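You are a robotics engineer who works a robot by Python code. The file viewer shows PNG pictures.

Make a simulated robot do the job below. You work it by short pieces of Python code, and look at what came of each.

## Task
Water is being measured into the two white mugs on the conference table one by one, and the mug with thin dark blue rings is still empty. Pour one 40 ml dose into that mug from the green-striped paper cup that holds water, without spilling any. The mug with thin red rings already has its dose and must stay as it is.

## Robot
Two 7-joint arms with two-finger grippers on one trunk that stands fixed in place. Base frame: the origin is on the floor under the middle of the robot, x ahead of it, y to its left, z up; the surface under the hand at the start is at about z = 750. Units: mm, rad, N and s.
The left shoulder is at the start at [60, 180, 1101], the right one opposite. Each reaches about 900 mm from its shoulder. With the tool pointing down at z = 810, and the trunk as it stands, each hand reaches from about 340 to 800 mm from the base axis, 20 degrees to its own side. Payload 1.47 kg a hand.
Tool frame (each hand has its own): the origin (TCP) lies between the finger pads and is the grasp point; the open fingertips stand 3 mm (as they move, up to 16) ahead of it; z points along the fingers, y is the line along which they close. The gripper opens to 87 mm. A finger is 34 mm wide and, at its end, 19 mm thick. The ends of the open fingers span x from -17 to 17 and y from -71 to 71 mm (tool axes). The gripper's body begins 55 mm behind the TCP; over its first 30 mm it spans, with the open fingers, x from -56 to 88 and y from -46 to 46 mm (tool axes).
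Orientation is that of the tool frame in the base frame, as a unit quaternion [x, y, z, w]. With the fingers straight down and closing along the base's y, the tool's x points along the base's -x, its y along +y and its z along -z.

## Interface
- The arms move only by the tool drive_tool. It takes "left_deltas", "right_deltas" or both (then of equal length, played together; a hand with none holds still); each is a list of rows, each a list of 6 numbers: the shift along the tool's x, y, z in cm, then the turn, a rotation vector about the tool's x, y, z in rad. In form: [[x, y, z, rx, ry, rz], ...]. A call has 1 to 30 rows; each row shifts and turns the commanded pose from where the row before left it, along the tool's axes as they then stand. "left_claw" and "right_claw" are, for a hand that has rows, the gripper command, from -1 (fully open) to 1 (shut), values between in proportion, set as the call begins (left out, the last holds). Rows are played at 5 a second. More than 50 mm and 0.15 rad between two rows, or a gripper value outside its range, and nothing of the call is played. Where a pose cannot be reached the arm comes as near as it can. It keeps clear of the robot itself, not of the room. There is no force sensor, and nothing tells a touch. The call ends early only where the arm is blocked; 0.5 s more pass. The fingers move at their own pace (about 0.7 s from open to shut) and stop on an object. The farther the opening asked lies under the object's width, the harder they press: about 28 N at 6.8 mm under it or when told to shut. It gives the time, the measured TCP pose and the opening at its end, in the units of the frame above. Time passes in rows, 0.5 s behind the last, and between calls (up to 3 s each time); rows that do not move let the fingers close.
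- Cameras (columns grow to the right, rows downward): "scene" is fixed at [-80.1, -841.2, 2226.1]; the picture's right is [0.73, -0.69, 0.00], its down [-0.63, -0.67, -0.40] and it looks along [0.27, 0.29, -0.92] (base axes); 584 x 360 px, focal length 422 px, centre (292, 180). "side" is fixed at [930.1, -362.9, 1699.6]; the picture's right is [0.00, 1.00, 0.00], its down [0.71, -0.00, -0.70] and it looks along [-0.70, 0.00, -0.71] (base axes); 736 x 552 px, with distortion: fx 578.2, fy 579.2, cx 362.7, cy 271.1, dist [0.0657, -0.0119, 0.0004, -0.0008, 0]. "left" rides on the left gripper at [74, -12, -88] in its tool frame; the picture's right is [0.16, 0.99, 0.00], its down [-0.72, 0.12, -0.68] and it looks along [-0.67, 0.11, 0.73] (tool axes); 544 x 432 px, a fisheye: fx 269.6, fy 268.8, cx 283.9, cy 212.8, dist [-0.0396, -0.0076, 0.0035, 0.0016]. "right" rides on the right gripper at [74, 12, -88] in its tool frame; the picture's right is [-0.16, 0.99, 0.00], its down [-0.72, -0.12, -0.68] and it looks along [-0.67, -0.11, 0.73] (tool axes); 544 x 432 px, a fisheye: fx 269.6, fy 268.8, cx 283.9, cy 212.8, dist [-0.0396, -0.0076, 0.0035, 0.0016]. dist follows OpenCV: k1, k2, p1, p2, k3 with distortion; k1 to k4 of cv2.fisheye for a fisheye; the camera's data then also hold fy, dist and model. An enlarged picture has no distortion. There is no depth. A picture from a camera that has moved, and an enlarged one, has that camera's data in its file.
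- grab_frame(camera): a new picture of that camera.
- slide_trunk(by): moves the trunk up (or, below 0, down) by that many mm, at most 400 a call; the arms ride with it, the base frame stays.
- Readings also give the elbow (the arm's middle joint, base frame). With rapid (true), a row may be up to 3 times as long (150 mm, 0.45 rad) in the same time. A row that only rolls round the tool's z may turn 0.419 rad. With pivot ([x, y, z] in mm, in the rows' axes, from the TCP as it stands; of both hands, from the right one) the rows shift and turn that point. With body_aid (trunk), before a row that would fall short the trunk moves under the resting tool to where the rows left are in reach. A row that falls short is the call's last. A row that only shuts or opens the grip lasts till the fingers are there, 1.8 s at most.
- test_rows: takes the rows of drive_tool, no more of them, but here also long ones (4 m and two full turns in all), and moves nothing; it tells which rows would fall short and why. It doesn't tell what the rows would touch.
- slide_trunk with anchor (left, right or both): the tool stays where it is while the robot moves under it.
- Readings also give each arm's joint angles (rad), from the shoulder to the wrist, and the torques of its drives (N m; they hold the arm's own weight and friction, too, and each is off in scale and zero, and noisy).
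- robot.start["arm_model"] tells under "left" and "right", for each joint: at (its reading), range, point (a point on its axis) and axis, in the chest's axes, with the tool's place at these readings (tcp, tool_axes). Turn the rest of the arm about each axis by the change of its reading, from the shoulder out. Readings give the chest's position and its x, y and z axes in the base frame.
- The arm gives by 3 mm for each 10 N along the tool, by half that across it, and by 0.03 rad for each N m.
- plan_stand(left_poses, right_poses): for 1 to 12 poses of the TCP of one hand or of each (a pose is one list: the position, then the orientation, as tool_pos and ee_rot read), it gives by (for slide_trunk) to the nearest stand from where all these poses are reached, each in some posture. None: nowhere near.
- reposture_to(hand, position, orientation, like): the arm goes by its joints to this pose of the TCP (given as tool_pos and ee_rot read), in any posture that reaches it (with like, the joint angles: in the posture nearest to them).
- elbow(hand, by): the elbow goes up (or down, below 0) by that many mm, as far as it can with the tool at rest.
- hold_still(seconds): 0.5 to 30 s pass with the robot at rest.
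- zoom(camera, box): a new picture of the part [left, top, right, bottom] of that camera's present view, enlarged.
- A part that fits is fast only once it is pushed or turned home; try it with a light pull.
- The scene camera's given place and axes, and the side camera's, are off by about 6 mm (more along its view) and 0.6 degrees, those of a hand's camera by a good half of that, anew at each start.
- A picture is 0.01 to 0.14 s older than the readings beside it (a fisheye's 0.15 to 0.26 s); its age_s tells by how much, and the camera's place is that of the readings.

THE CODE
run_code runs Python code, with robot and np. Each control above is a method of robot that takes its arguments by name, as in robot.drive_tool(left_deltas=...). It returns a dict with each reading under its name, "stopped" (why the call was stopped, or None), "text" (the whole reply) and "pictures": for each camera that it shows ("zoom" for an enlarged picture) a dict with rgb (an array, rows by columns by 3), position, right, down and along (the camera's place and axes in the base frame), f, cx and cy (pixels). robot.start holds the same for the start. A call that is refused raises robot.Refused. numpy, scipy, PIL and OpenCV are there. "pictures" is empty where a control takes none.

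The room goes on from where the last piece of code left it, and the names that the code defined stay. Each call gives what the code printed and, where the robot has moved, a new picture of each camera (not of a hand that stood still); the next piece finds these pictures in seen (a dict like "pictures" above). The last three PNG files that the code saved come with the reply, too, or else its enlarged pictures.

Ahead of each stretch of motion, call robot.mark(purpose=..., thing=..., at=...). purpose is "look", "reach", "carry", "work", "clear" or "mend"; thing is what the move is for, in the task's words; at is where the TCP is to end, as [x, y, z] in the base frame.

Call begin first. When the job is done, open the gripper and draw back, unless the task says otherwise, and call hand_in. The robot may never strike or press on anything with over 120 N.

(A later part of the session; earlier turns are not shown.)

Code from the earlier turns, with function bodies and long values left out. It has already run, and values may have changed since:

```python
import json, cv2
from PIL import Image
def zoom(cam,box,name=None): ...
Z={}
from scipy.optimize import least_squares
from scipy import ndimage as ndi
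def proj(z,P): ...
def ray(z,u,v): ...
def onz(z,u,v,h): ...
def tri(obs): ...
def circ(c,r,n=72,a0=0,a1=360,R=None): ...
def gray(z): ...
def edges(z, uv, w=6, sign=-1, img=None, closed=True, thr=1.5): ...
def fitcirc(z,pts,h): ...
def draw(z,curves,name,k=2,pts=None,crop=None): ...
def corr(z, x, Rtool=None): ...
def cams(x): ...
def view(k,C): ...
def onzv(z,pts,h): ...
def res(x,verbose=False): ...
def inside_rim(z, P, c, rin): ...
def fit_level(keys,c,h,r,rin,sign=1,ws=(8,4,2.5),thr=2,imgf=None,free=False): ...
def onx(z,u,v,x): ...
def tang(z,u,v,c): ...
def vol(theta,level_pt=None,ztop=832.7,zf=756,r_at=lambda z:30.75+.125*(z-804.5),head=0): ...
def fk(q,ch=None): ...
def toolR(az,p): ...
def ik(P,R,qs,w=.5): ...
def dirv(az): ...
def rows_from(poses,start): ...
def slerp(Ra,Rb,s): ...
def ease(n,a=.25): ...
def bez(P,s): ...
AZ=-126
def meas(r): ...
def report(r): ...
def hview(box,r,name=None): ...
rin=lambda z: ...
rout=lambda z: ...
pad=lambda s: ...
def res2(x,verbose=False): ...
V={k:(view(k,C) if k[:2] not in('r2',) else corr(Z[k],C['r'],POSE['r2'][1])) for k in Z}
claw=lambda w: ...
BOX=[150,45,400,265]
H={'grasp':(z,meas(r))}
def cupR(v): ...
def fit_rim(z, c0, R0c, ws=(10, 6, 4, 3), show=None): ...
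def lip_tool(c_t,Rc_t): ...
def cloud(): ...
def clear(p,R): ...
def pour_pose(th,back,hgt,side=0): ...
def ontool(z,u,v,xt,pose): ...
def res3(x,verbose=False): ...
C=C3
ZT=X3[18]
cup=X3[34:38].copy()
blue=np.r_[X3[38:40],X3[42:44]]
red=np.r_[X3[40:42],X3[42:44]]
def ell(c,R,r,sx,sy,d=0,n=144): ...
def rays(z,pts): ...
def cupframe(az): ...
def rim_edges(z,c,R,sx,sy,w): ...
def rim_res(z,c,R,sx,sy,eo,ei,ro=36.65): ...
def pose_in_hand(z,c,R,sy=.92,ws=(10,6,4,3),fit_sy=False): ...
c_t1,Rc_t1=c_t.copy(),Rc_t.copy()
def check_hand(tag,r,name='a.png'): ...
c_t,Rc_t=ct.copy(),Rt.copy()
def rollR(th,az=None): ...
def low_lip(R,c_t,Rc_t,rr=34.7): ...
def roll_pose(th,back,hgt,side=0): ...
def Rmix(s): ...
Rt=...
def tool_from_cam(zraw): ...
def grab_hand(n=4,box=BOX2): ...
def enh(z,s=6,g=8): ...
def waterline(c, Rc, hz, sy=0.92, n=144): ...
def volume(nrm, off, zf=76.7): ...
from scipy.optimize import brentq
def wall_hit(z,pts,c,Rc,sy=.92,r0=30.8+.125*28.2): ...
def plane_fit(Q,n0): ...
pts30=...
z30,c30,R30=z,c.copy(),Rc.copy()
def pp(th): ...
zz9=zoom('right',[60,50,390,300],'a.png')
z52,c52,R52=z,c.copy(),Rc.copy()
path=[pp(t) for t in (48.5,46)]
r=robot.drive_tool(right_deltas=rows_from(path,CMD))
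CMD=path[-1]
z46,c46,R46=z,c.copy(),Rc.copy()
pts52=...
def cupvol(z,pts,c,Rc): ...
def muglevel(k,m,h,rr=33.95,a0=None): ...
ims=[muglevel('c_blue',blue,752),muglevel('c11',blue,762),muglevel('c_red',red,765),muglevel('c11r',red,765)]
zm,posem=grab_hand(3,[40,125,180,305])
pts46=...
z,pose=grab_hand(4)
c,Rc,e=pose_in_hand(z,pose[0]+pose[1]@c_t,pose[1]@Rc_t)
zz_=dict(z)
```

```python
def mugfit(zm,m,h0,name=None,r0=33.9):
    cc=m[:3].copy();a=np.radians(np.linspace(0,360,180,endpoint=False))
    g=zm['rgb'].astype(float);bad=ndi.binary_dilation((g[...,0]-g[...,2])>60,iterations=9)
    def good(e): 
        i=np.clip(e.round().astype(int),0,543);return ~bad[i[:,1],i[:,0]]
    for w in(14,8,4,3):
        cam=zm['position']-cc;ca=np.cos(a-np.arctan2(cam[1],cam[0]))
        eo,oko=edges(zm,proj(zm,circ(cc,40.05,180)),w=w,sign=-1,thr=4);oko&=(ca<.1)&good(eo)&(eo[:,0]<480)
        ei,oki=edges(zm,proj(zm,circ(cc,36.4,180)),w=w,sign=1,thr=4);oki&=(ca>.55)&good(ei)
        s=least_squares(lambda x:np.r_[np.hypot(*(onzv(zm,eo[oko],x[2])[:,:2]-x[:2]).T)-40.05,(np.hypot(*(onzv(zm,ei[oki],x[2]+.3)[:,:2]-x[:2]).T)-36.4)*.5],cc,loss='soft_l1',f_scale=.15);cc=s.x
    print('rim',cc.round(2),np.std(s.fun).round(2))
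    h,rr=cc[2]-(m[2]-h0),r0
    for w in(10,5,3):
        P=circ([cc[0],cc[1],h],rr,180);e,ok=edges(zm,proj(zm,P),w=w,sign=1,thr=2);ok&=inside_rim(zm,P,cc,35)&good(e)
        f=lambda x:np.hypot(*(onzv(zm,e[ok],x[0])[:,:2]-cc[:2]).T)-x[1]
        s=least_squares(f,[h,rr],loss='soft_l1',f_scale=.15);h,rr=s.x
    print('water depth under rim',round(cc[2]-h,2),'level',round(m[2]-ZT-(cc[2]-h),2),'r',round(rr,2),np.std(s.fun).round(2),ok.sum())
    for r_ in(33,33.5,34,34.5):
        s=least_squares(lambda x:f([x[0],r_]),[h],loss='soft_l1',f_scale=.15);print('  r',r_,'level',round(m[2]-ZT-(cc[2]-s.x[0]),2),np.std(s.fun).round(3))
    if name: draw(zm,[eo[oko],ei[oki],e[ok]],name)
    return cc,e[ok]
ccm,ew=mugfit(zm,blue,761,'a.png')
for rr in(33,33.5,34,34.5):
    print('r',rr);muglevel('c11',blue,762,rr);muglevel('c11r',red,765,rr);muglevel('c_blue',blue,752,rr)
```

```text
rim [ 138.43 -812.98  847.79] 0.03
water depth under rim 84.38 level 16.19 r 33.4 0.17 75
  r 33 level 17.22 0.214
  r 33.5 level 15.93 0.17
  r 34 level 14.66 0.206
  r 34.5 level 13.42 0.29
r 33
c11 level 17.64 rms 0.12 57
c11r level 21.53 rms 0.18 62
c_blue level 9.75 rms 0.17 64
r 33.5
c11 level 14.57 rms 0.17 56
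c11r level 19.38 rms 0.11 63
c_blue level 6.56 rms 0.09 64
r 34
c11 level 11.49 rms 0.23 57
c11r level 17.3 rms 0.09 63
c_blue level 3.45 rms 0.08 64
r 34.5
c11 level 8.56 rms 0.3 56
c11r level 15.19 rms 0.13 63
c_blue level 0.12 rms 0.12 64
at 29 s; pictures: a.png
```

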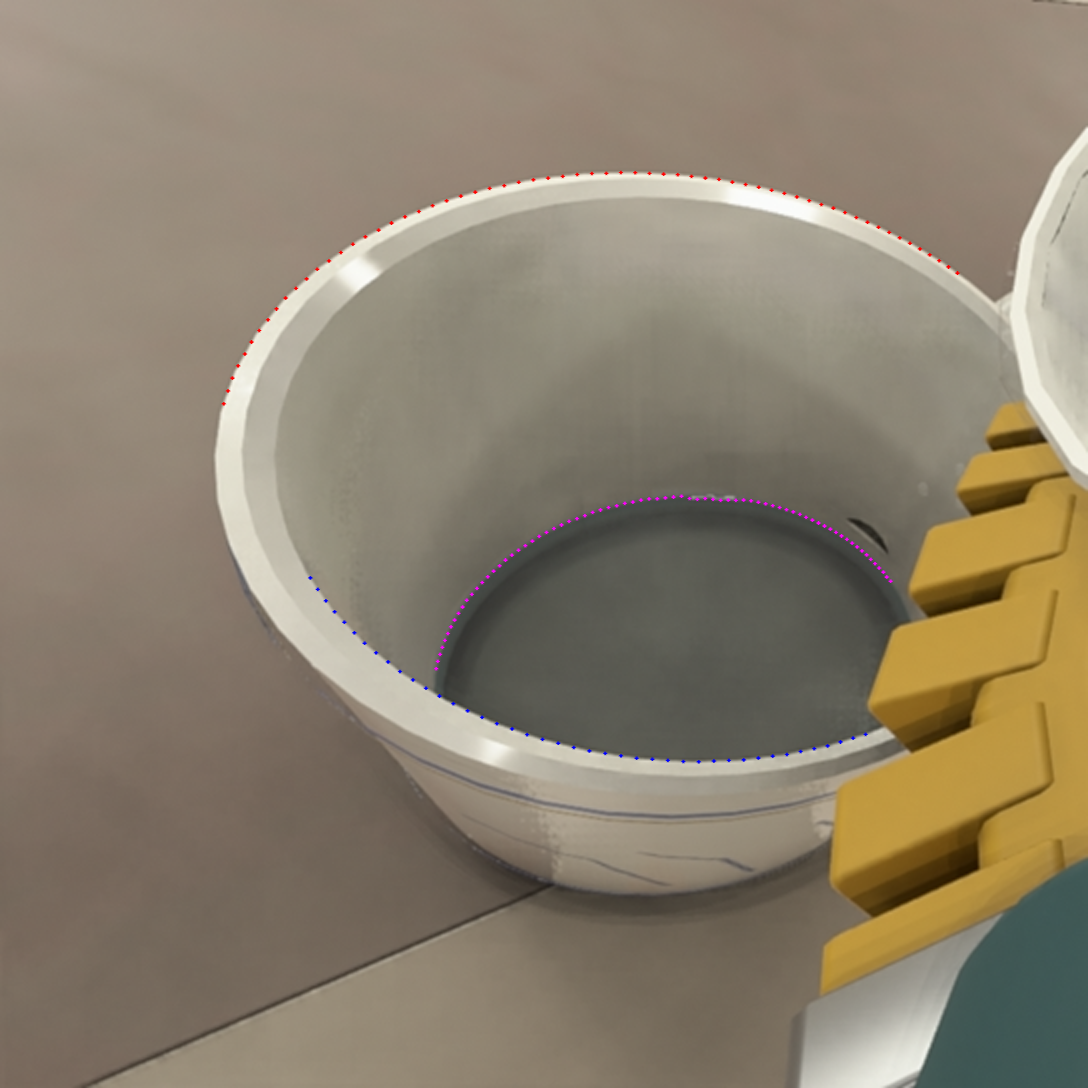

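```python
pose9=tool_from_cam(zz9);z9=corr(zz9,C['r'],pose9[1]);print(zz9['f'],zz9['age_s'])
ct52=tool_from_cam(dict(z52,position=z52['position']))[0]
c9,R9,e=pose_in_hand(z9,pose9[0]+pose9[1]@[39.04,-1.6,-7.05],pose9[1]@Rc_t,ws=(3,2));print(c9,np.degrees(np.arccos(R9[2,2])),e)
# warp the earlier picture into the later one's frame (same camera place)
uu,vv=np.meshgrid(np.arange(544)+.5,np.arange(544)+.5)
D=rays(z52,np.stack([uu.ravel(),vv.ravel()],1));uv=proj(z9,z9['position']+D*100)
g=ndi.map_coordinates(gray(z9),[uv[:,1]-.5,uv[:,0]-.5],order=3).reshape(544,544)
w=dict(z52);w['rgb']=np.dstack([g]*3);w['rgb']=np.dstack([enh(w,g=12)]*3)
draw(w,[pts52],'a.png')
for k in('c9','c10','c11'): muglevel(k,blue,763,33.15)
```

```text
271.0 0.24
[ 110.13473968 -790.87269617  928.64339758] 51.748560311112506 0.12161419862262621
c9 level 14.31 rms 0.32 60
c10 level 16.44 rms 0.14 58
c11 level 16.74 rms 0.13 56
at 29 s; pictures: a.png
```

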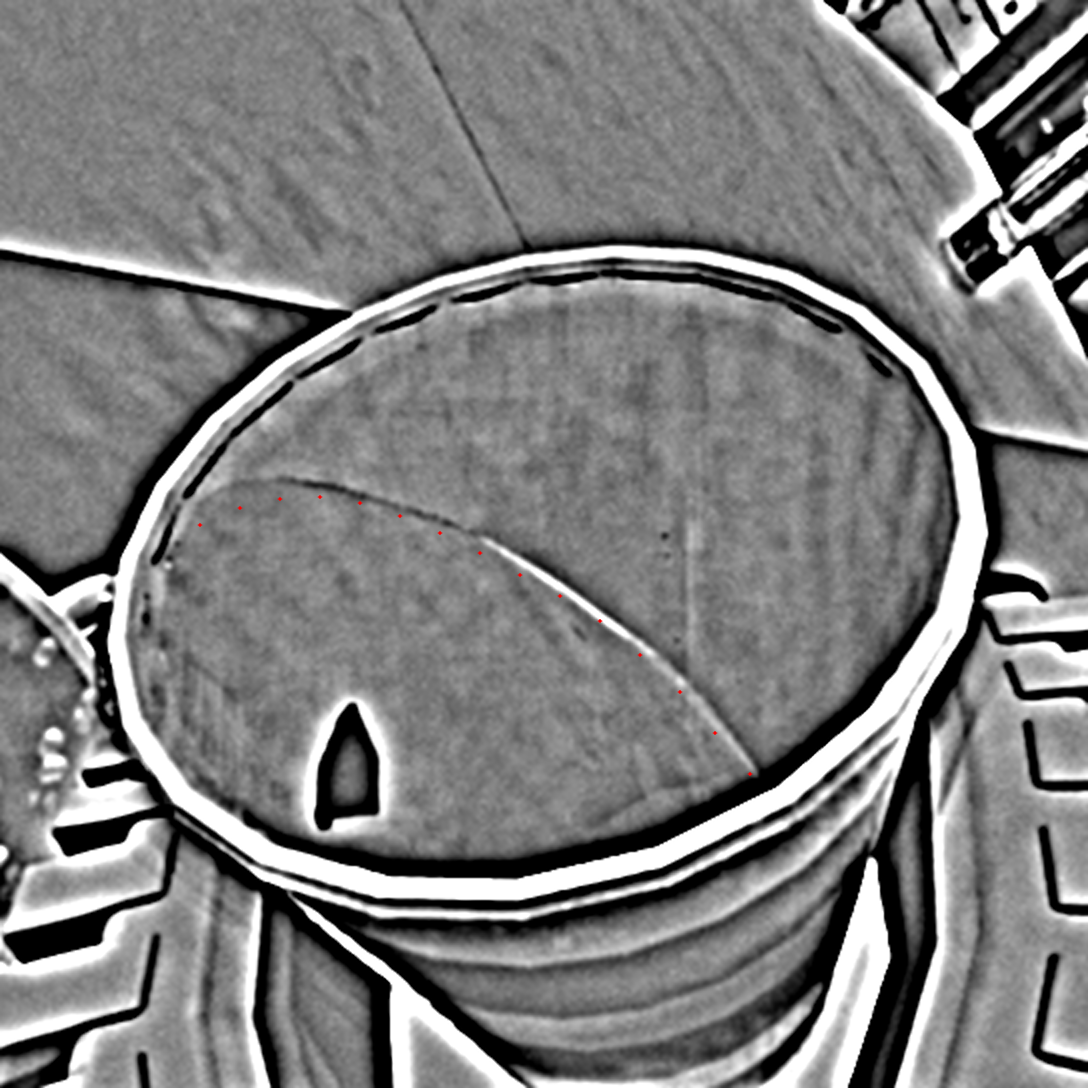

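```python
TH=np.arange(30,66,.25)
def nrm(th): t=np.radians(th);return np.array([0,-np.sin(t),np.cos(t)])
CAP=np.array([volume(nrm(t),-34.325*np.sin(np.radians(t))) for t in TH])
AREA=np.array([(volume(nrm(t),-34.325*np.sin(np.radians(t))+3)-c_)/3 for t,c_ in zip(TH,CAP)])
def sim(th0,ths,V,k=1,T=None,off=-.55,h0=0,dt=.005):
    ts=np.arange(len(ths)+1)*.2;th=np.r_[th0,ths];T=T or ts[-1]+1;out=[];cur=th0
    for t in np.arange(0,T,dt):
        cur+=(np.interp(t,ts,th)-cur)*dt/.08;a=cur+off
        h=max(0,(V-np.interp(a,TH,CAP))/np.interp(a,TH,AREA)-h0)
        q=k*.6*(2/3)*140*(3*np.pi/8)*np.sqrt(2*34.3/np.sin(np.radians(a)))*h*h/1000;V-=q*dt;out.append((t,V,q,h))
    return np.array(out)
ths1=[31,33.2,36,39,42,44.8,47.3,49.4,51,52,52.3]
cands={'A':[46.5,47.7,49.5,52.5,55.5,56.3,56.3,56.3,56,52,47.5,46],
'B':[46.5,47.7,49.5,52.5,55.3,56,56,56,56,56,52,47.5,46],
'C':[46.5,47.7,49.5,52.5,55.5,57,57,56.5,52,47.5,46]}
for k in(.6,1,1.6):
    o=sim(30,ths1,118,k,T=8.3);V1=o[-1,1];f=lambda t:np.interp(t,o[:,0],o[:,1])
    print('k',k,'poured',round(118-V1,1),'late part',round(f(3.0)-f(7.9),1),round(f(3.5)-f(7.5),1))
    for n,cd in cands.items():
        o2=sim(46,cd,V1,k);print('   ',n,round(V1-o2[-1,1],1),'max q',o2[:,2].max().round(1),'slow time',round(((o2[:,2]>.05)&(o2[:,2]<3.5)).sum()*.005,2))
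for th,b,h in((46,17,56),(46.5,15.5,57),(47.7,12.5,58),(49.5,9.5,58.5),(52.5,8,58),(56,8,57)): print(th,b,h,clear(*roll_pose(th,b,h)))
```

```text
k 0.6 poured 28.6 late part 11.8 8.7
    A 5.4 max q 6.6 slow time 0.42
    B 5.8 max q 5.9 slow time 0.44
    C 5.1 max q 8.1 slow time 0.4
k 1 poured 30.9 late part 9.9 7.0
    A 6.2 max q 8.2 slow time 0.33
    B 6.6 max q 7.3 slow time 0.35
    C 6.1 max q 10.3 slow time 0.31
k 1.6 poured 32.3 late part 7.7 5.3
    A 7.2 max q 10.2 slow time 0.26
    B 7.5 max q 9.1 slow time 0.28
    C 7.2 max q 13.0 slow time 0.24
46 17 56 [ 28.7 113.1   9.2  92.3]
46.5 15.5 57 [ 29.1 112.4   9.4  91.8]
47.7 12.5 58 [ 29.3 110.6   9.4  90. ]
49.5 9.5 58.5 [ 29.8 108.5  10.1  87.6]
52.5 8 58 [ 31.7 107.1  11.8  84.9]
56 8 57 [ 34.2 106.6  14.2  82.5]
at 29 s; pictures: none, as the robot has not moved
```

```python
o=sim(30,ths1,118,1.3,T=8.3);V1=o[-1,1]
def prof(pk): return [46.5,47.7,49.6,53,pk-.9,pk,pk,pk,pk-.3,pk-4.5,48.3,46]
pk=brentq(lambda p:V1-sim(46,prof(p),V1,1.3)[-1,1]-9.6,55,60);print('peak',pk)
for k in(.8,1.3,2):
    Vk=sim(30,ths1,118,k,T=8.3)[-1,1];o2=sim(46,prof(pk),Vk,k);print(k,round(118-Vk,1),round(Vk-o2[-1,1],1),o2[:,2].max().round(1),o2[:,3].max().round(1))
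ths=prof(pk);backs=[15.5,12.5,10,8.5]+[8]*8;hs=[57.3,58,58.5,58]+[57]*5+[58,60,61]
path=[roll_pose(*a) for a in zip(ths,backs,hs)];print([clear(*a)[2] for a in path])
rows=rows_from(path,CMD);tt=robot.test_rows(right_deltas=rows)['text'];print(tt)
if 'every row is in reach' in tt:
    robot.mark(purpose='work',thing='pour 40 ml into the mug with thin dark blue rings',at=path[-1][0].round(1).tolist())
    r=robot.drive_tool(right_deltas=rows);CMD=path[-1];report(r);LAST=r
```

```text
peak 57.46013304964858
0.8 30.0 8.2 10.5 4.7
1.3 31.8 9.6 13.3 4.1
2 32.9 11.0 16.6 3.7
[np.float64(9.6), np.float64(9.4), np.float64(10.4), np.float64(12.5), np.float64(14.8), np.float64(15.7), np.float64(15.7), np.float64(15.7), np.float64(15.4), np.float64(12.2), np.float64(10.1), np.float64(9.7)]
rows 12 max mm 3.5 max rad 0.081
every row is in reach
t 32.0 stopped None grip 56.1 chest [29.7, -0.5, 1100.6]
pos [  95.4 -771.5  909.2] err [-0.4  0.3  0.8] rot err deg (tool) [-0.38 -0.08 -0.01]
q [0.949, 0.759, -0.387, 1.688, -1.726, 1.107, -1.215] tau [-1.7, -26.96, -3.17, -5.25, -0.44, 1.54, -0.07] elbow [208.1, -481.2, 1246.0]
at 32 s; pictures: scene, right, side
```

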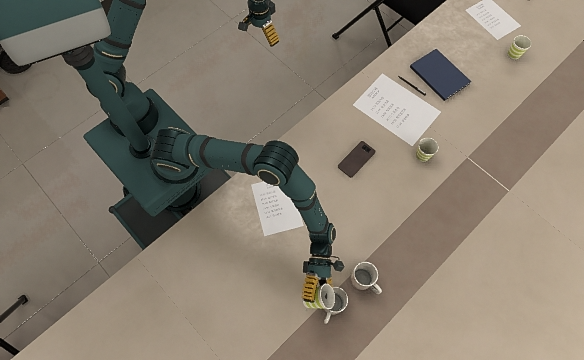

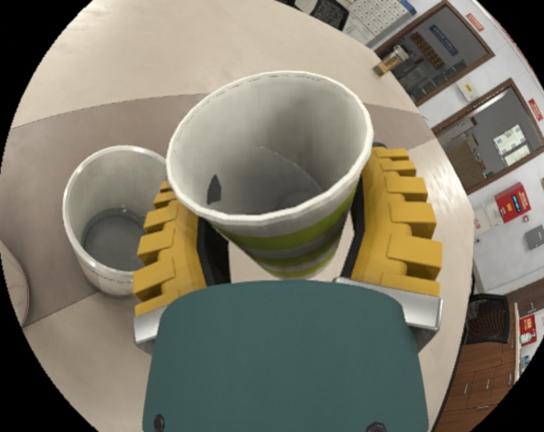

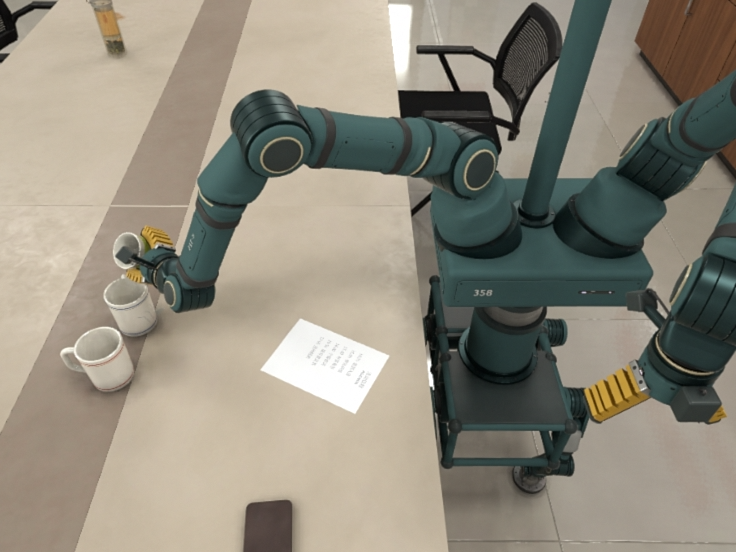

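```python
z,pose=grab_hand(3)
c,Rc,e=pose_in_hand(z,pose[0]+pose[1]@c_t,pose[1]@Rc_t);print(c,pose[1].T@(c-pose[0]),'tilt',np.degrees(np.arccos(Rc[2,2])),Rc[2],e)
z46c,c46c,R46c=z,c.copy(),Rc.copy()
zz_=dict(z);zz_['rgb']=np.dstack([enh(z,g=12)]*3);draw(zz_,[pts46],'a.png')
Z['c13']=zoom('scene',[306,283,366,326]);V['c13']=corr(Z['c13'],C['c'])
im=muglevel('c13',blue,766,33.2);muglevel('c11',blue,763,33.2);muglevel('c11r',red,766,33.25)
zm2,_=grab_hand(2,[40,125,190,305]);mugfit(zm2,blue,766,None,33.2)
Z['c13w']=zoom('scene',[296,278,364,328])
Image.fromarray(np.vstack([im,cv2.resize(Z['c13w']['rgb'],(1168,720))])).save('b.png')
Z['s13']=zoom('side',[95,250,205,355],'c.png')
```

```text
frames differ by [np.float64(16.79), np.float64(9.39), np.float64(0.0)]
[ 116.15358239 -793.78765978  935.24632288] [39.06013819 -1.5780102  -7.07449431] tilt 45.89048553221425 [-0.06609324 -0.7148829   0.69603204] 0.12765926434312944
c13 level 26.2 rms 0.21 49
c11 level 16.4 rms 0.13 56
c11r level 20.49 rms 0.14 63
frames differ by [np.float64(0.99), np.float64(0.0)]
rim [ 139.46 -813.4   848.33] 0.03
water depth under rim 79.22 level 21.35 r 34.16 0.14 60
  r 33 level 24.14 0.36
  r 33.5 level 22.97 0.245
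  r 34 level 21.76 0.154
  r 34.5 level 20.49 0.156
at 32 s; pictures: a.png, b.png, c.png
```

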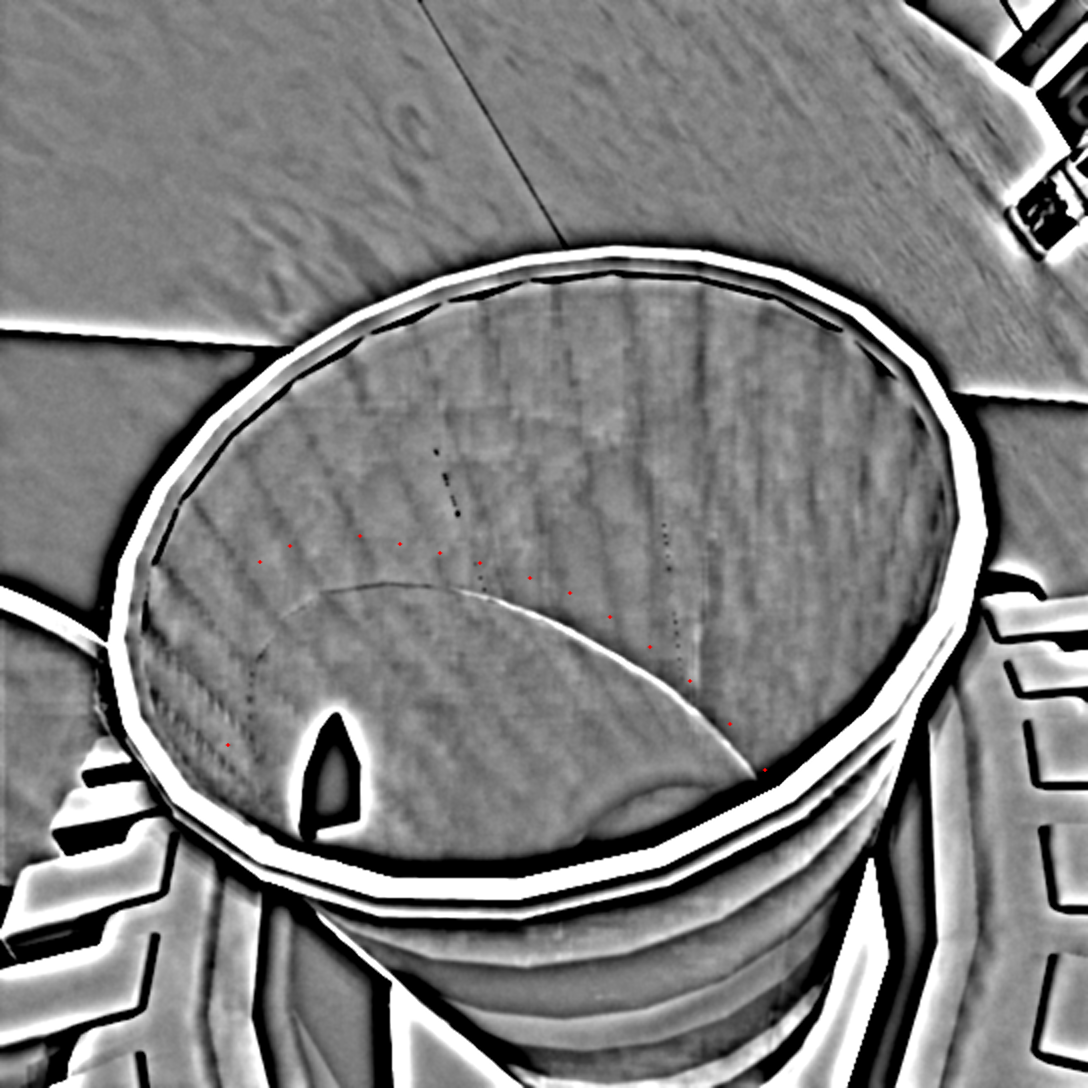

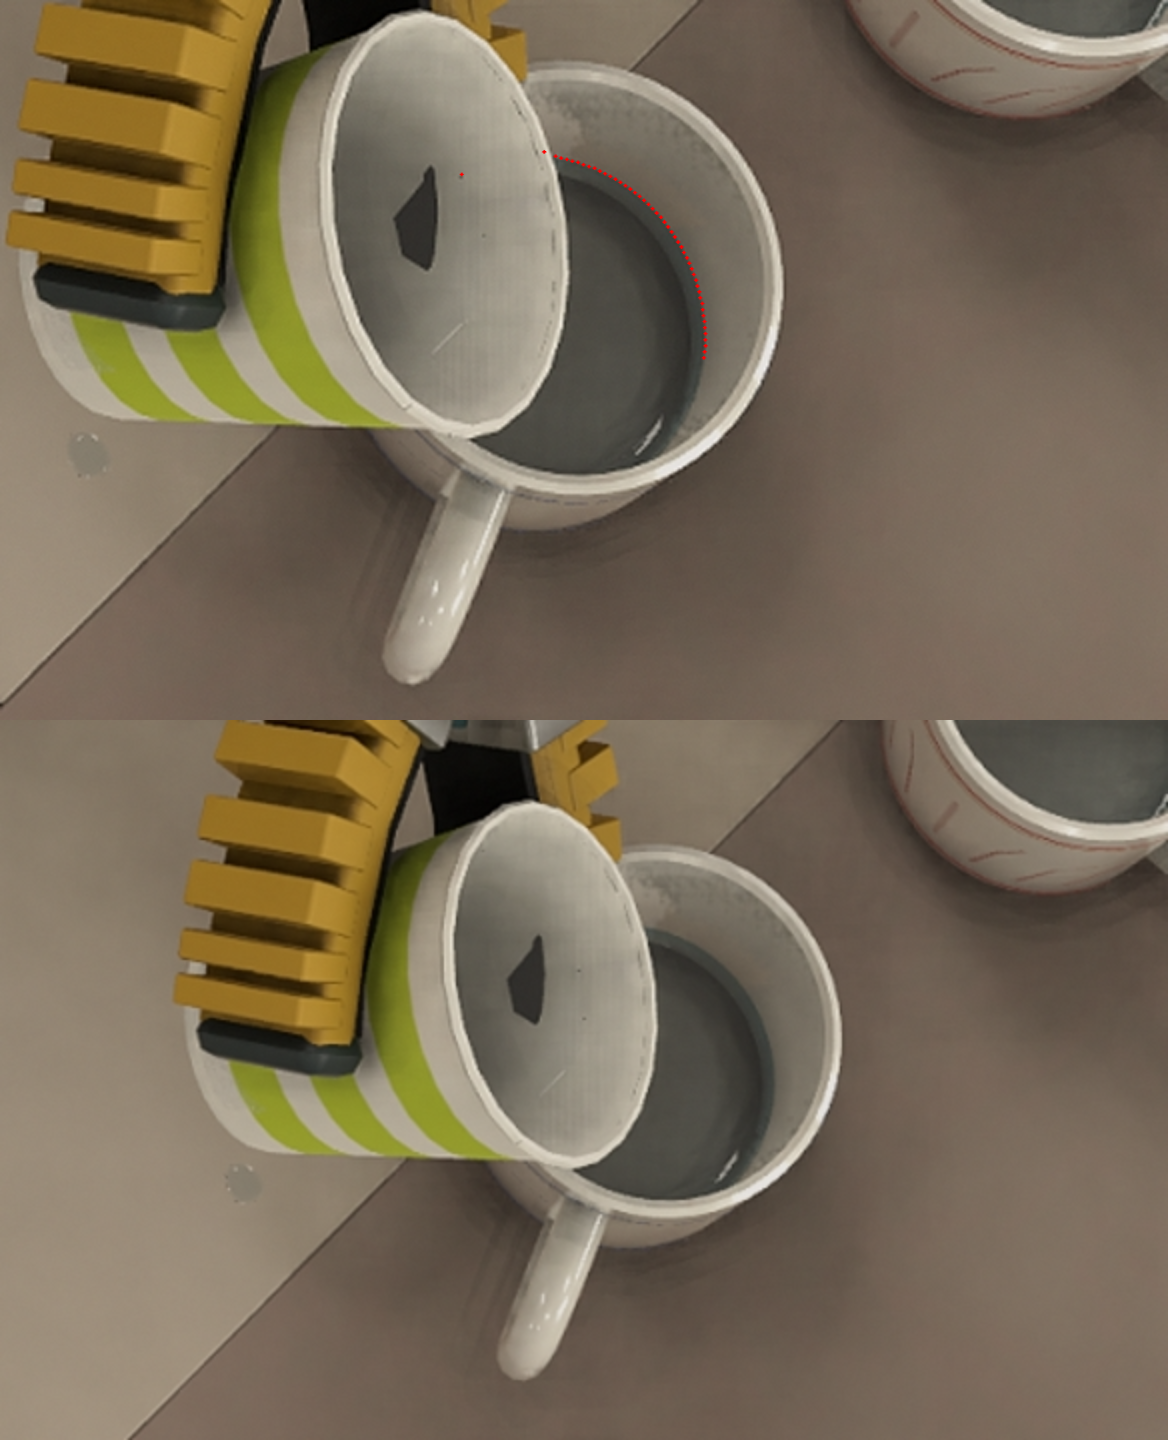

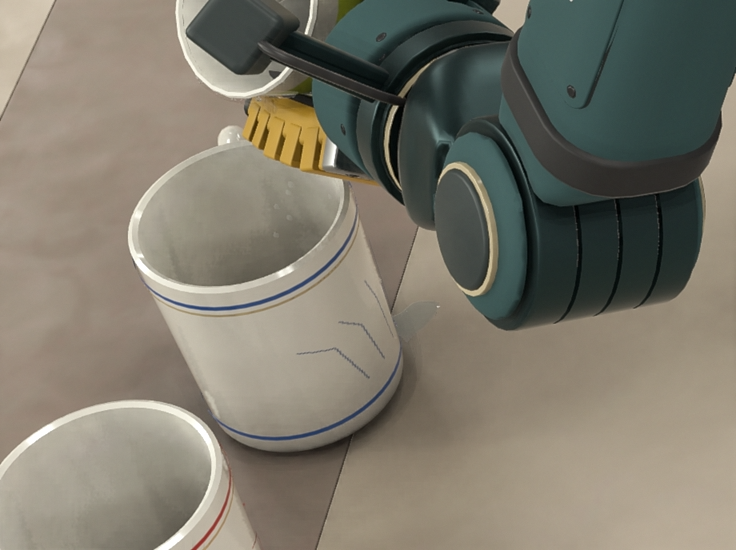

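```python
pts46c=np.array([(252,690),(260,657),(290,612),(320,594),(360,586),(400,584),(440,587),(480,595),(520,608),(560,627),(600,650),(640,673),(680,700),(720,737),(752,772)])/2
cupvol(z46,pts46,c46,R46);cupvol(z46c,pts46c,c46c,R46c)
zm3,_=grab_hand(2,[40,125,190,305]);mugfit(zm3,blue,766,'a.png',33.8)
Z['c14']=zoom('scene',[306,283,366,326]);V['c14']=corr(Z['c14'],C['c'])
for rr in(33.2,33.6,34,34.4): muglevel('c14',blue,770,rr)
```

```text
free tilt 43.4 [-0.044 -0.685  0.727] rms 0.38 V 85.6 | gravity tilt 43.7 V 83.0 [-28.6 -28.7 -28.8 -29.2 -29.9 -30.2 -30.2 -29.8 -29.2 -29.1 -29.2 -29.1
 -29.2 -29.1]
free tilt 42.6 [ 0.003 -0.676  0.737] rms 0.29 V 75.2 | gravity tilt 43.5 V 69.3 [-32.4 -32.4 -32.4 -32.6 -33.  -33.2 -33.3 -33.4 -33.5 -33.7 -33.9 -33.5
 -32.8 -32.5 -32. ]
frames differ by [np.float64(7.42), np.float64(0.0)]
rim [ 139.46 -813.38  848.35] 0.02
water depth under rim 79.25 level 21.32 r 34.17 0.14 60
  r 33 level 24.14 0.363
  r 33.5 level 22.98 0.248
  r 34 level 21.77 0.156
  r 34.5 level 20.49 0.154
c14 level 26.18 rms 0.21 49
c14 level 23.73 rms 0.15 48
c14 level 21.29 rms 0.19 50
c14 level 18.79 rms 0.22 50
at 32 s; pictures: a.png
```

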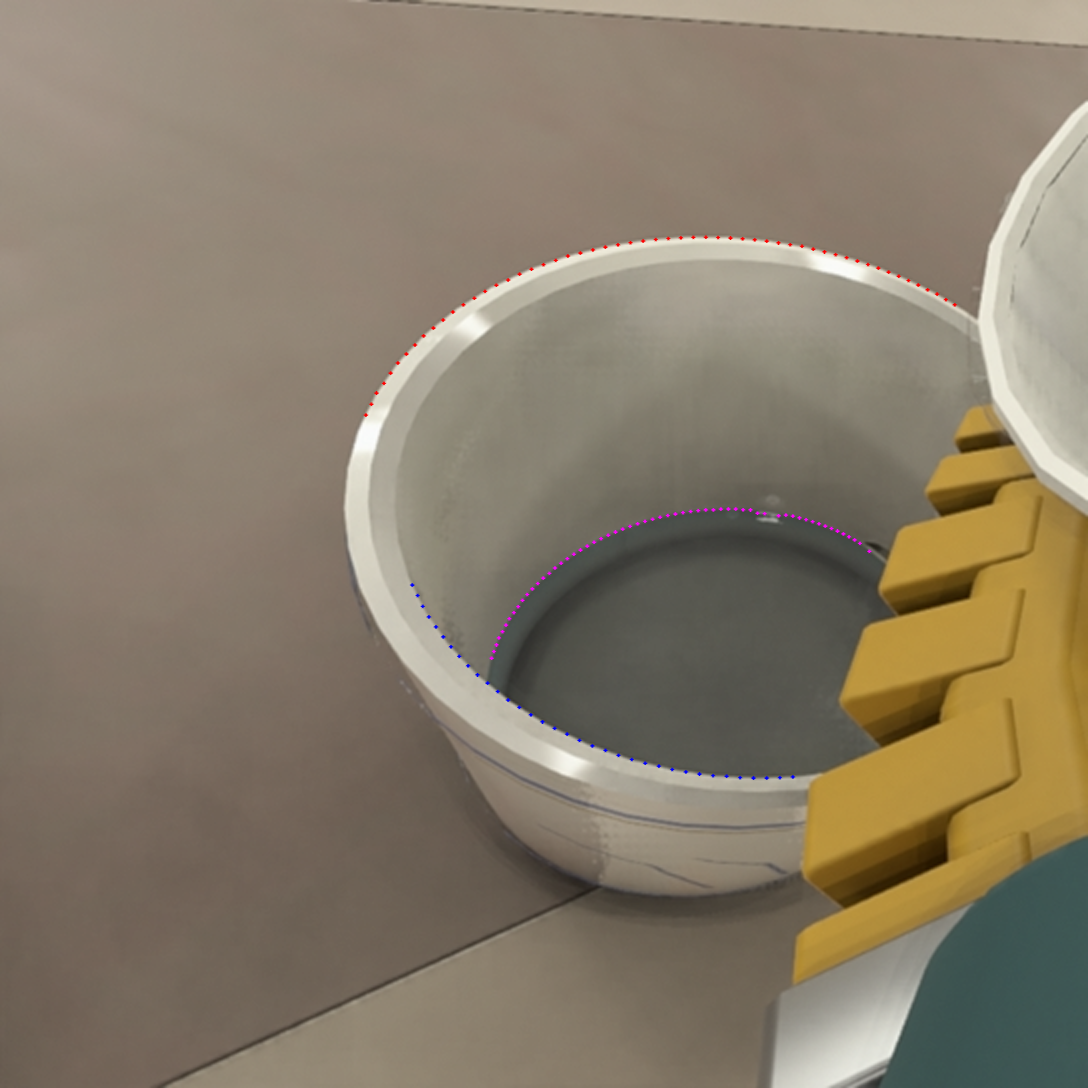

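```python
PS=17;RS=toolR(AZ,PS)
ctn=Rt if False else None
rimR=RS@Rc_t;botc=RS@c_t-82.7*rimR[:,2]
low=botc[2]-26*np.hypot(*rimR[:2,2]);print('cup tilt at set-down',np.degrees(np.arccos(rimR[2,2])).round(1),'lowest',low)
TAB=831.0-82.7
PSET=np.r_[cup[:2]-botc[:2],TAB-low-1.5];print(PSET)
ctrl=[CMD[0],CMD[0]+[-50,27,4],PSET+[0,0,75],PSET]
N=19;t=(np.arange(N)+.5)/N;v=np.minimum(1,np.minimum(t/.2,(1-t)/.45));ss=np.cumsum(v)/v.sum()
sm=lambda s:(1-(1-min(1,s/.8))**1.7)
path=[(bez(ctrl,s),slerp(CMD[1],RS,sm(s))) for s in ss]
for p,R in path: print(p.round(),clear(p,R),np.degrees(np.arccos((R@Rc_t)[2,2])).round(1))
cl=np.array([clear(p,R) for p,R in path])
rows=rows_from(path,CMD);tt=robot.test_rows(right_deltas=rows)['text'];print(tt)
if 'every row is in reach' in tt and cl.min()>7.5:
    robot.mark(purpose='carry',thing='green-striped paper cup back to its place on the table',at=PSET.round(1).tolist())
    r=robot.drive_tool(right_deltas=rows);CMD=path[-1];report(r);LAST=r
    ct,Rt=check_hand('set',r)
    Z['s15']=zoom('side',[135,215,235,290],'b.png');V['s15']=corr(Z['s15'],C['s'])
    Z['c15']=zoom('scene',[270,275,366,340],'c.png');V['c15']=corr(Z['c15'],C['c'])
```

```text
cup tilt at set-down 2.3 lowest -44.56312483622863
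[ -16.1661499  -745.04672832  791.36312484]
[  94. -771.  908.] [ 28.1 110.7  10.2  91.8] 44.8
[  90. -769.  909.] [ 30.5 116.7  11.8  98.2] 41.9
[  82. -765.  908.] [ 34.4 126.4  15.1 108. ] 37.2
[  71. -761.  906.] [ 40.1 139.6  20.2 120.2] 31.0
[  59. -757.  903.] [ 46.4 153.   26.  132.1] 24.8
[  47. -753.  898.] [ 52.9 165.6  31.7 142.8] 19.2
[  35. -751.  891.] [ 59.4 177.   37.5 152.1] 14.2
[  24. -749.  882.] [ 66.  187.2  43.5 160.5] 9.9
[  14. -747.  873.] [ 72.7 196.1  49.9 167.7] 6.3
[   5. -746.  861.] [ 79.  204.   56.3 174.5] 3.7
[  -2. -746.  849.] [ 84.8 210.3  62.6 180.8] 2.4
[  -8. -745.  837.] [ 88.8 214.5  67.3 185.4] 2.3
[ -11. -745.  826.] [ 90.6 217.1  70.5 188.4] 2.3
[ -14. -745.  816.] [ 91.5 218.8  72.6 190.4] 2.3
[ -15. -745.  807.] [ 92.6 220.   73.7 191.5] 2.3
[ -16. -745.  800.] [ 93.2 220.7  74.3 192. ] 2.3
[ -16. -745.  795.] [ 93.4 220.9  74.5 192.2] 2.3
[ -16. -745.  792.] [ 93.4 221.   74.6 192.3] 2.3
[ -16. -745.  791.] [ 93.4 221.   74.6 192.3] 2.3
rows 19 max mm 14.6 max rad 0.108
every row is in reach
t 36.5 stopped None grip 56.1 chest [29.7, -0.4, 1100.5]
pos [ -15.3 -744.2  793. ] err [0.9 0.8 1.6] rot err deg (tool) [-0.19 -0.13 -0.1 ]
q [1.236, 0.932, -0.347, 1.827, -2.34, 1.073, 0.113] tau [-0.82, -26.34, -4.02, -2.87, 0.01, 1.55, -0.05] elbow [153.3, -527.4, 1175.0]
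set rim centre [ -18.6 -749.3  831.7] in tool [38.79 -0.22 -5.64] moved [-0.24  0.39  3.48] turned deg [-0.42  6.19  0.  ] rms 0.13
at 37 s; pictures: scene, right, side, a.png, b.png, c.png
```

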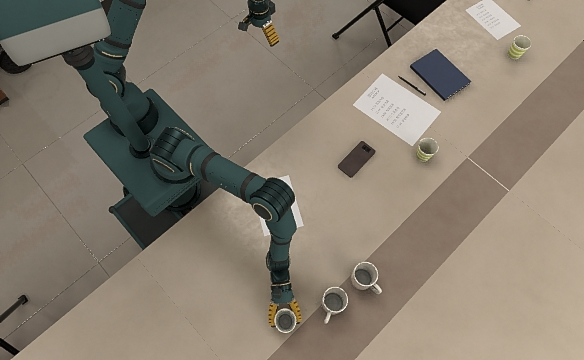

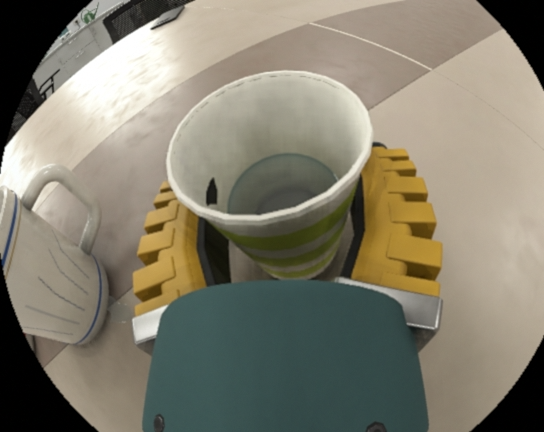

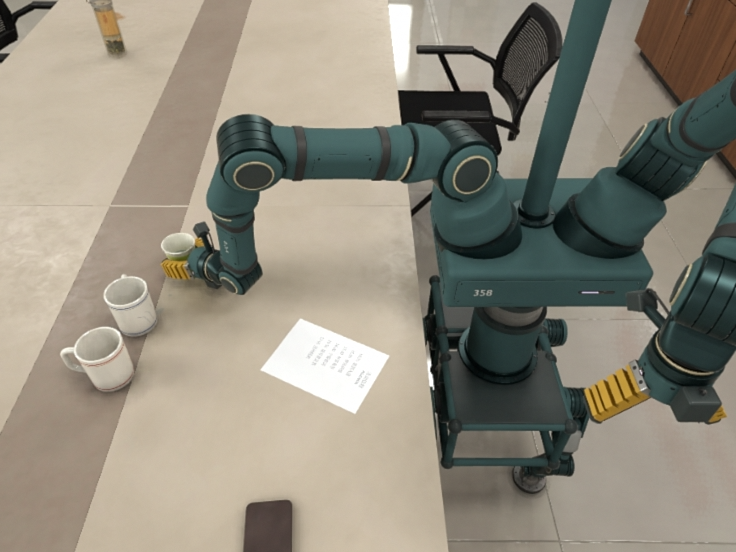

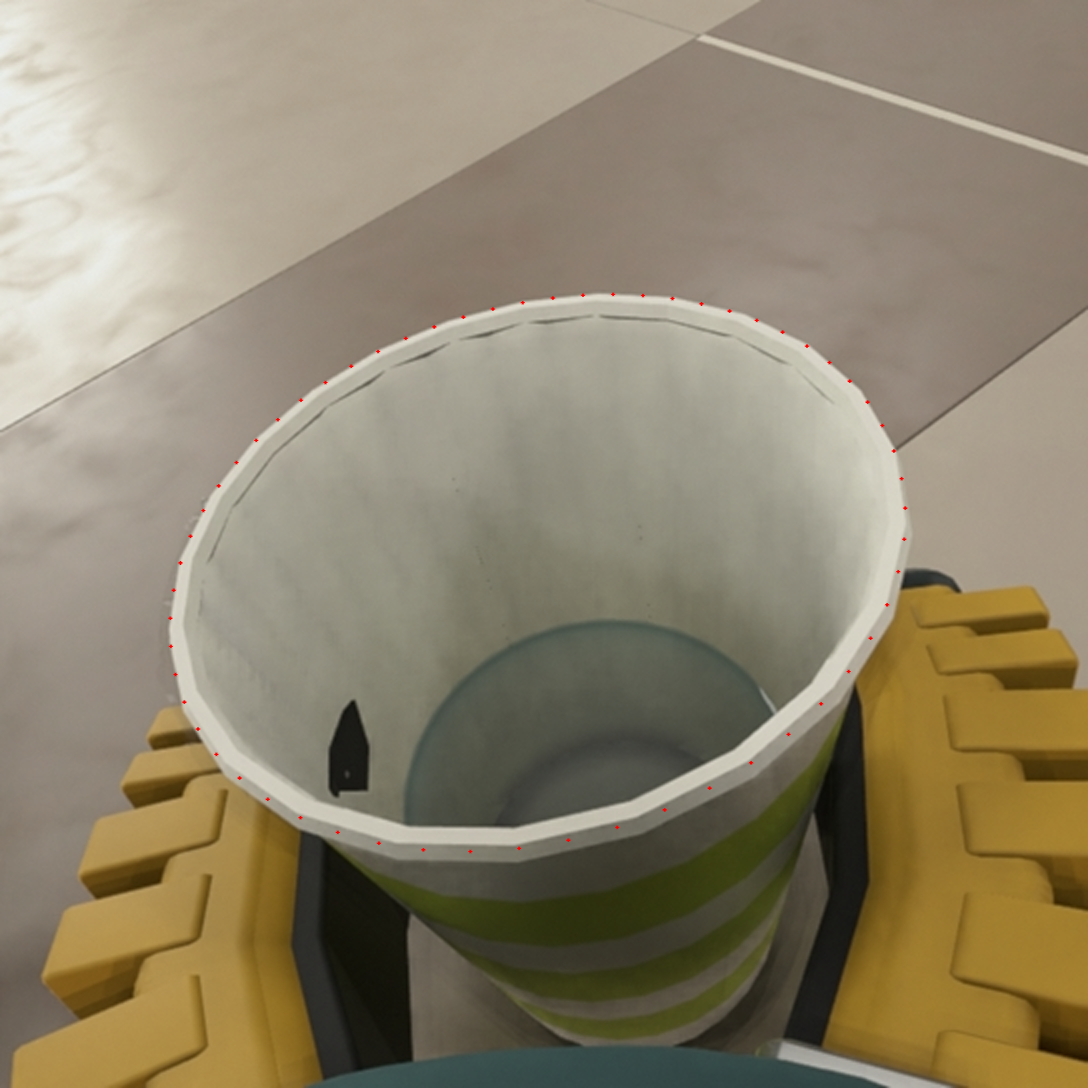

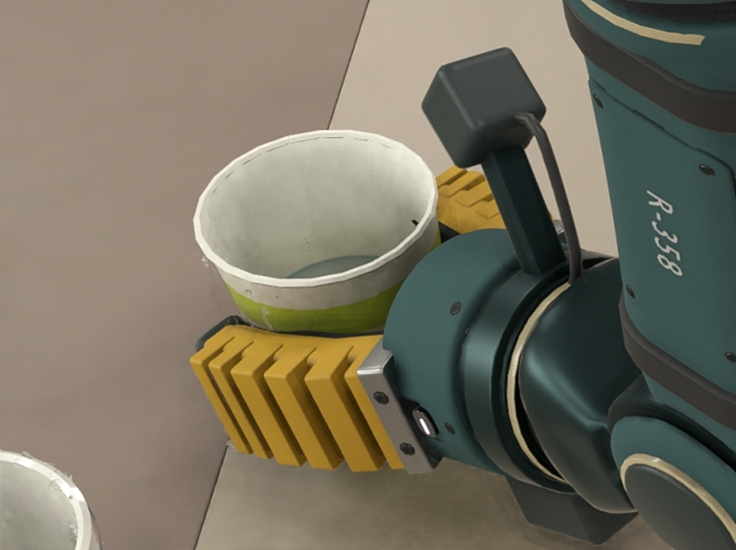

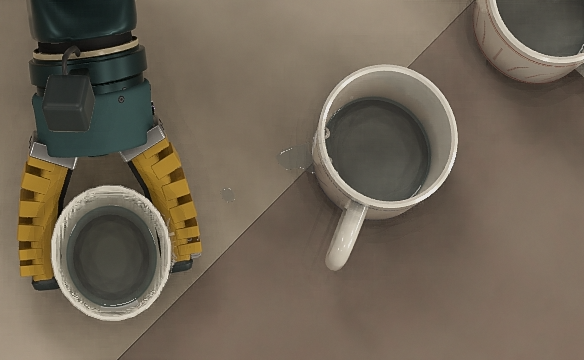

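```python
def tinted(z,c,Rc,d0,sy=.92,name=None):
    off=-d0
    for w in(14,7,3):
        P,d=waterline(c,Rc,c[2]+off,sy);e,ok=edges(z,proj(z,P),w=w,sign=1,thr=3)
        o=Rc.T@(z['position']-c);D=(P-z['position'])@Rc;Q=o+D*(-o[2]/D[:,2])[:,None];ok&=np.hypot(Q[:,0],Q[:,1]/sy)<33
        cam=o/np.linalg.norm(o[:2]);a=np.radians(np.linspace(0,360,144,endpoint=False));ok&=(np.cos(a)*cam[0]+np.sin(a)*cam[1])<-.5
        Q=wall_hit(z,e[ok],c,Rc,sy);hh=(Q*[1,sy,1])@Rc[2];off=np.median(hh)
    ng=Rc[2]*[1,sy,1];k=np.linalg.norm(ng);v=volume(ng/k,off/k)
    print('depth',round(-off,2),'sd',hh.std().round(2),ok.sum(),'V',round(v,1));return v
res_={}
for tag,d0 in(('grasp2',28),('lift',28),('set',44)):
    z,(pm,Rm)=H[tag]
    c,Rc,e=pose_in_hand(z,pm+Rm@(c_t1 if tag=='grasp2' else c_t),Rm@(Rc_t1 if tag=='grasp2' else Rc_t),ws=(14,10,6,4,3));print(tag,c.round(1),np.degrees(np.arccos(Rc[2,2])).round(2))
    res_[tag]=tinted(z,c,Rc,d0)
print('poured',res_['grasp2']-res_['set'],res_['lift']-res_['set'])
Z['c16']=zoom('scene',[306,283,366,326]);V['c16']=corr(Z['c16'],C['c'])
Z['c16r']=zoom('scene',[338,257,398,297]);V['c16r']=corr(Z['c16r'],C['c'])
for rr in(33.2,33.6,34): a=muglevel('c16',blue,768,rr);b=muglevel('c16r',red,766,rr)
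fit_level(['c16'],blue,768,33.6,35.5);fit_level(['c16r'],red,766,33.6,35.5)
Image.fromarray(np.hstack([cv2.resize(Z['c16']['rgb'],None,fx=2,fy=2)[:,100:900],cv2.resize(Z['c16r']['rgb'],None,fx=2,fy=2)[:,200:900]])).save('a.png')
```

```text
grasp2 [  -5.3 -734.4  831. ] 0.65
depth 28.08 sd 0.08 48 V 118.3
lift [  -7.3 -735.3  843.4] 5.38
depth 28.26 sd 0.2 48 V 117.5
set [ -18.6 -749.3  831.7] 2.87
depth 44.71 sd 0.35 48 V 71.8
poured 46.46873313980541 45.620080711826816
c16 level 23.01 rms 0.15 64
c16r level 20.69 rms 0.15 63
c16 level 20.46 rms 0.09 64
c16r level 18.98 rms 0.1 63
c16 level 17.98 rms 0.06 64
c16r level 17.24 rms 0.08 63
h,r [766.62  33.81  -0.     0.  ] rms 0.08 {'c16': 61}
h,r [765.22  33.9    0.    -0.  ] rms 0.22 {'c16r': 54}
at 37 s; pictures: a.png
```

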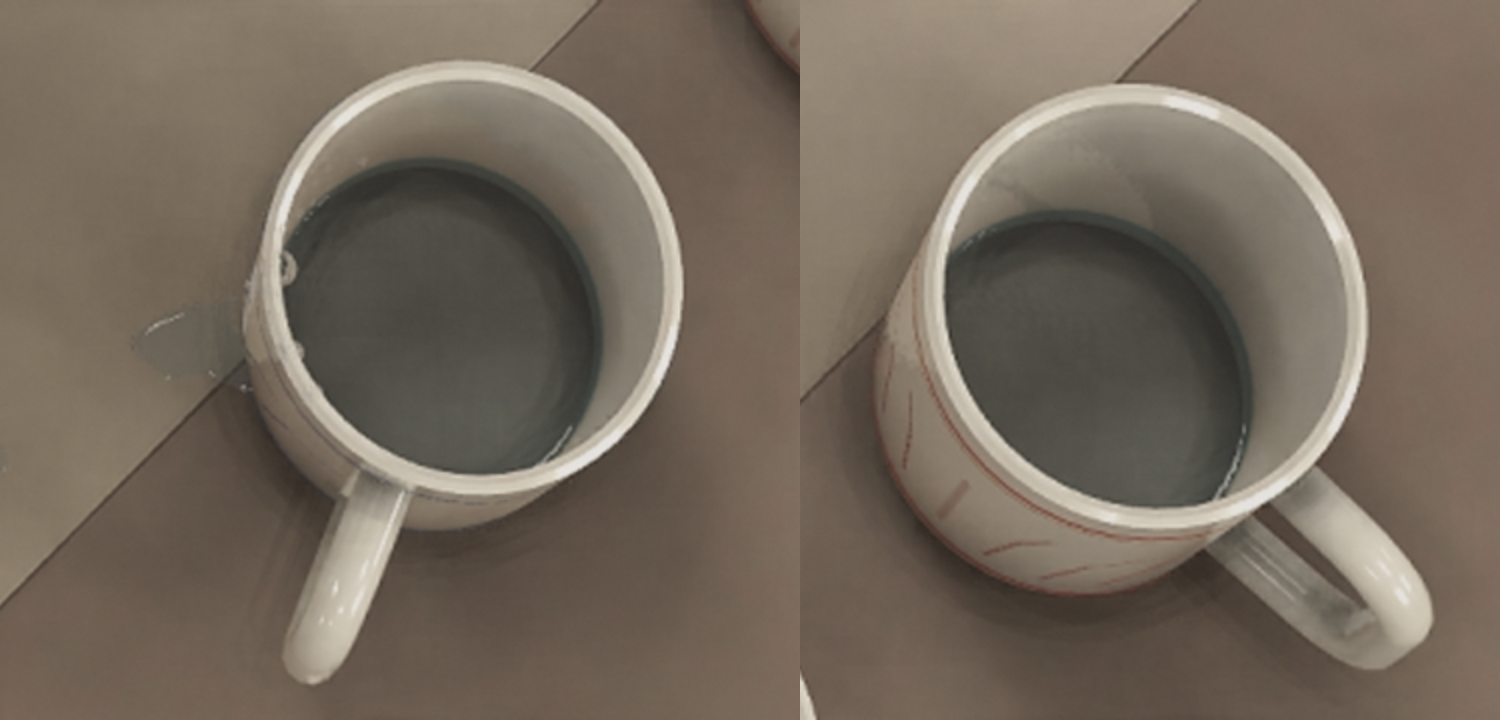

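```python
p0,Rr=CMD
pEnd=p0-110*dirv(AZ)+[0,0,130]
ctrl=[p0,p0-75*Rr[:,2],pEnd]
path=[(bez(ctrl,s),slerp(Rr,toolR(AZ,28),s**2)) for s in ease(9,.35)]
robot.mark(purpose='clear',thing='green-striped paper cup',at=pEnd.round(1).tolist())
r=robot.drive_tool(right_deltas=[[0]*6],right_claw=-1);report(r)
if r['right_grip_width']>80:
    z,pose=grab_hand(1,BOX);H['free']=(z,pose)
    r=robot.drive_tool(right_deltas=rows_from(path,CMD));CMD=path[-1];report(r)
LAST=r
```

```text
t 37.3 stopped None grip 86.7 chest [29.7, -0.4, 1100.5]
pos [ -15.2 -744.2  792.9] err [1.  0.8 1.5] rot err deg (tool) [-0.19 -0.13 -0.1 ]
q [1.236, 0.932, -0.347, 1.827, -2.34, 1.073, 0.113] tau [-0.3, -26.86, -4.17, -2.58, -0.06, 1.31, -0.03] elbow [153.3, -527.4, 1175.0]
frames differ by [np.float64(0.0)]
rows 9 max mm 32.0 max rad 0.044
t 39.6 stopped None grip 86.7 chest [29.7, -0.3, 1101.1]
pos [  47.4 -655.4  921.5] err [-1.1  0.7  0.1] rot err deg (tool) [ 0.02  0.28 -0.01]
q [1.047, 0.429, -0.318, 2.285, -2.217, 0.986, -0.066] tau [-0.52, -19.85, -1.48, -3.39, -0.1, 1.23, -0.05] elbow [141.2, -444.7, 1341.3]
at 40 s; pictures: scene, right, side, 123_zoom.png
```

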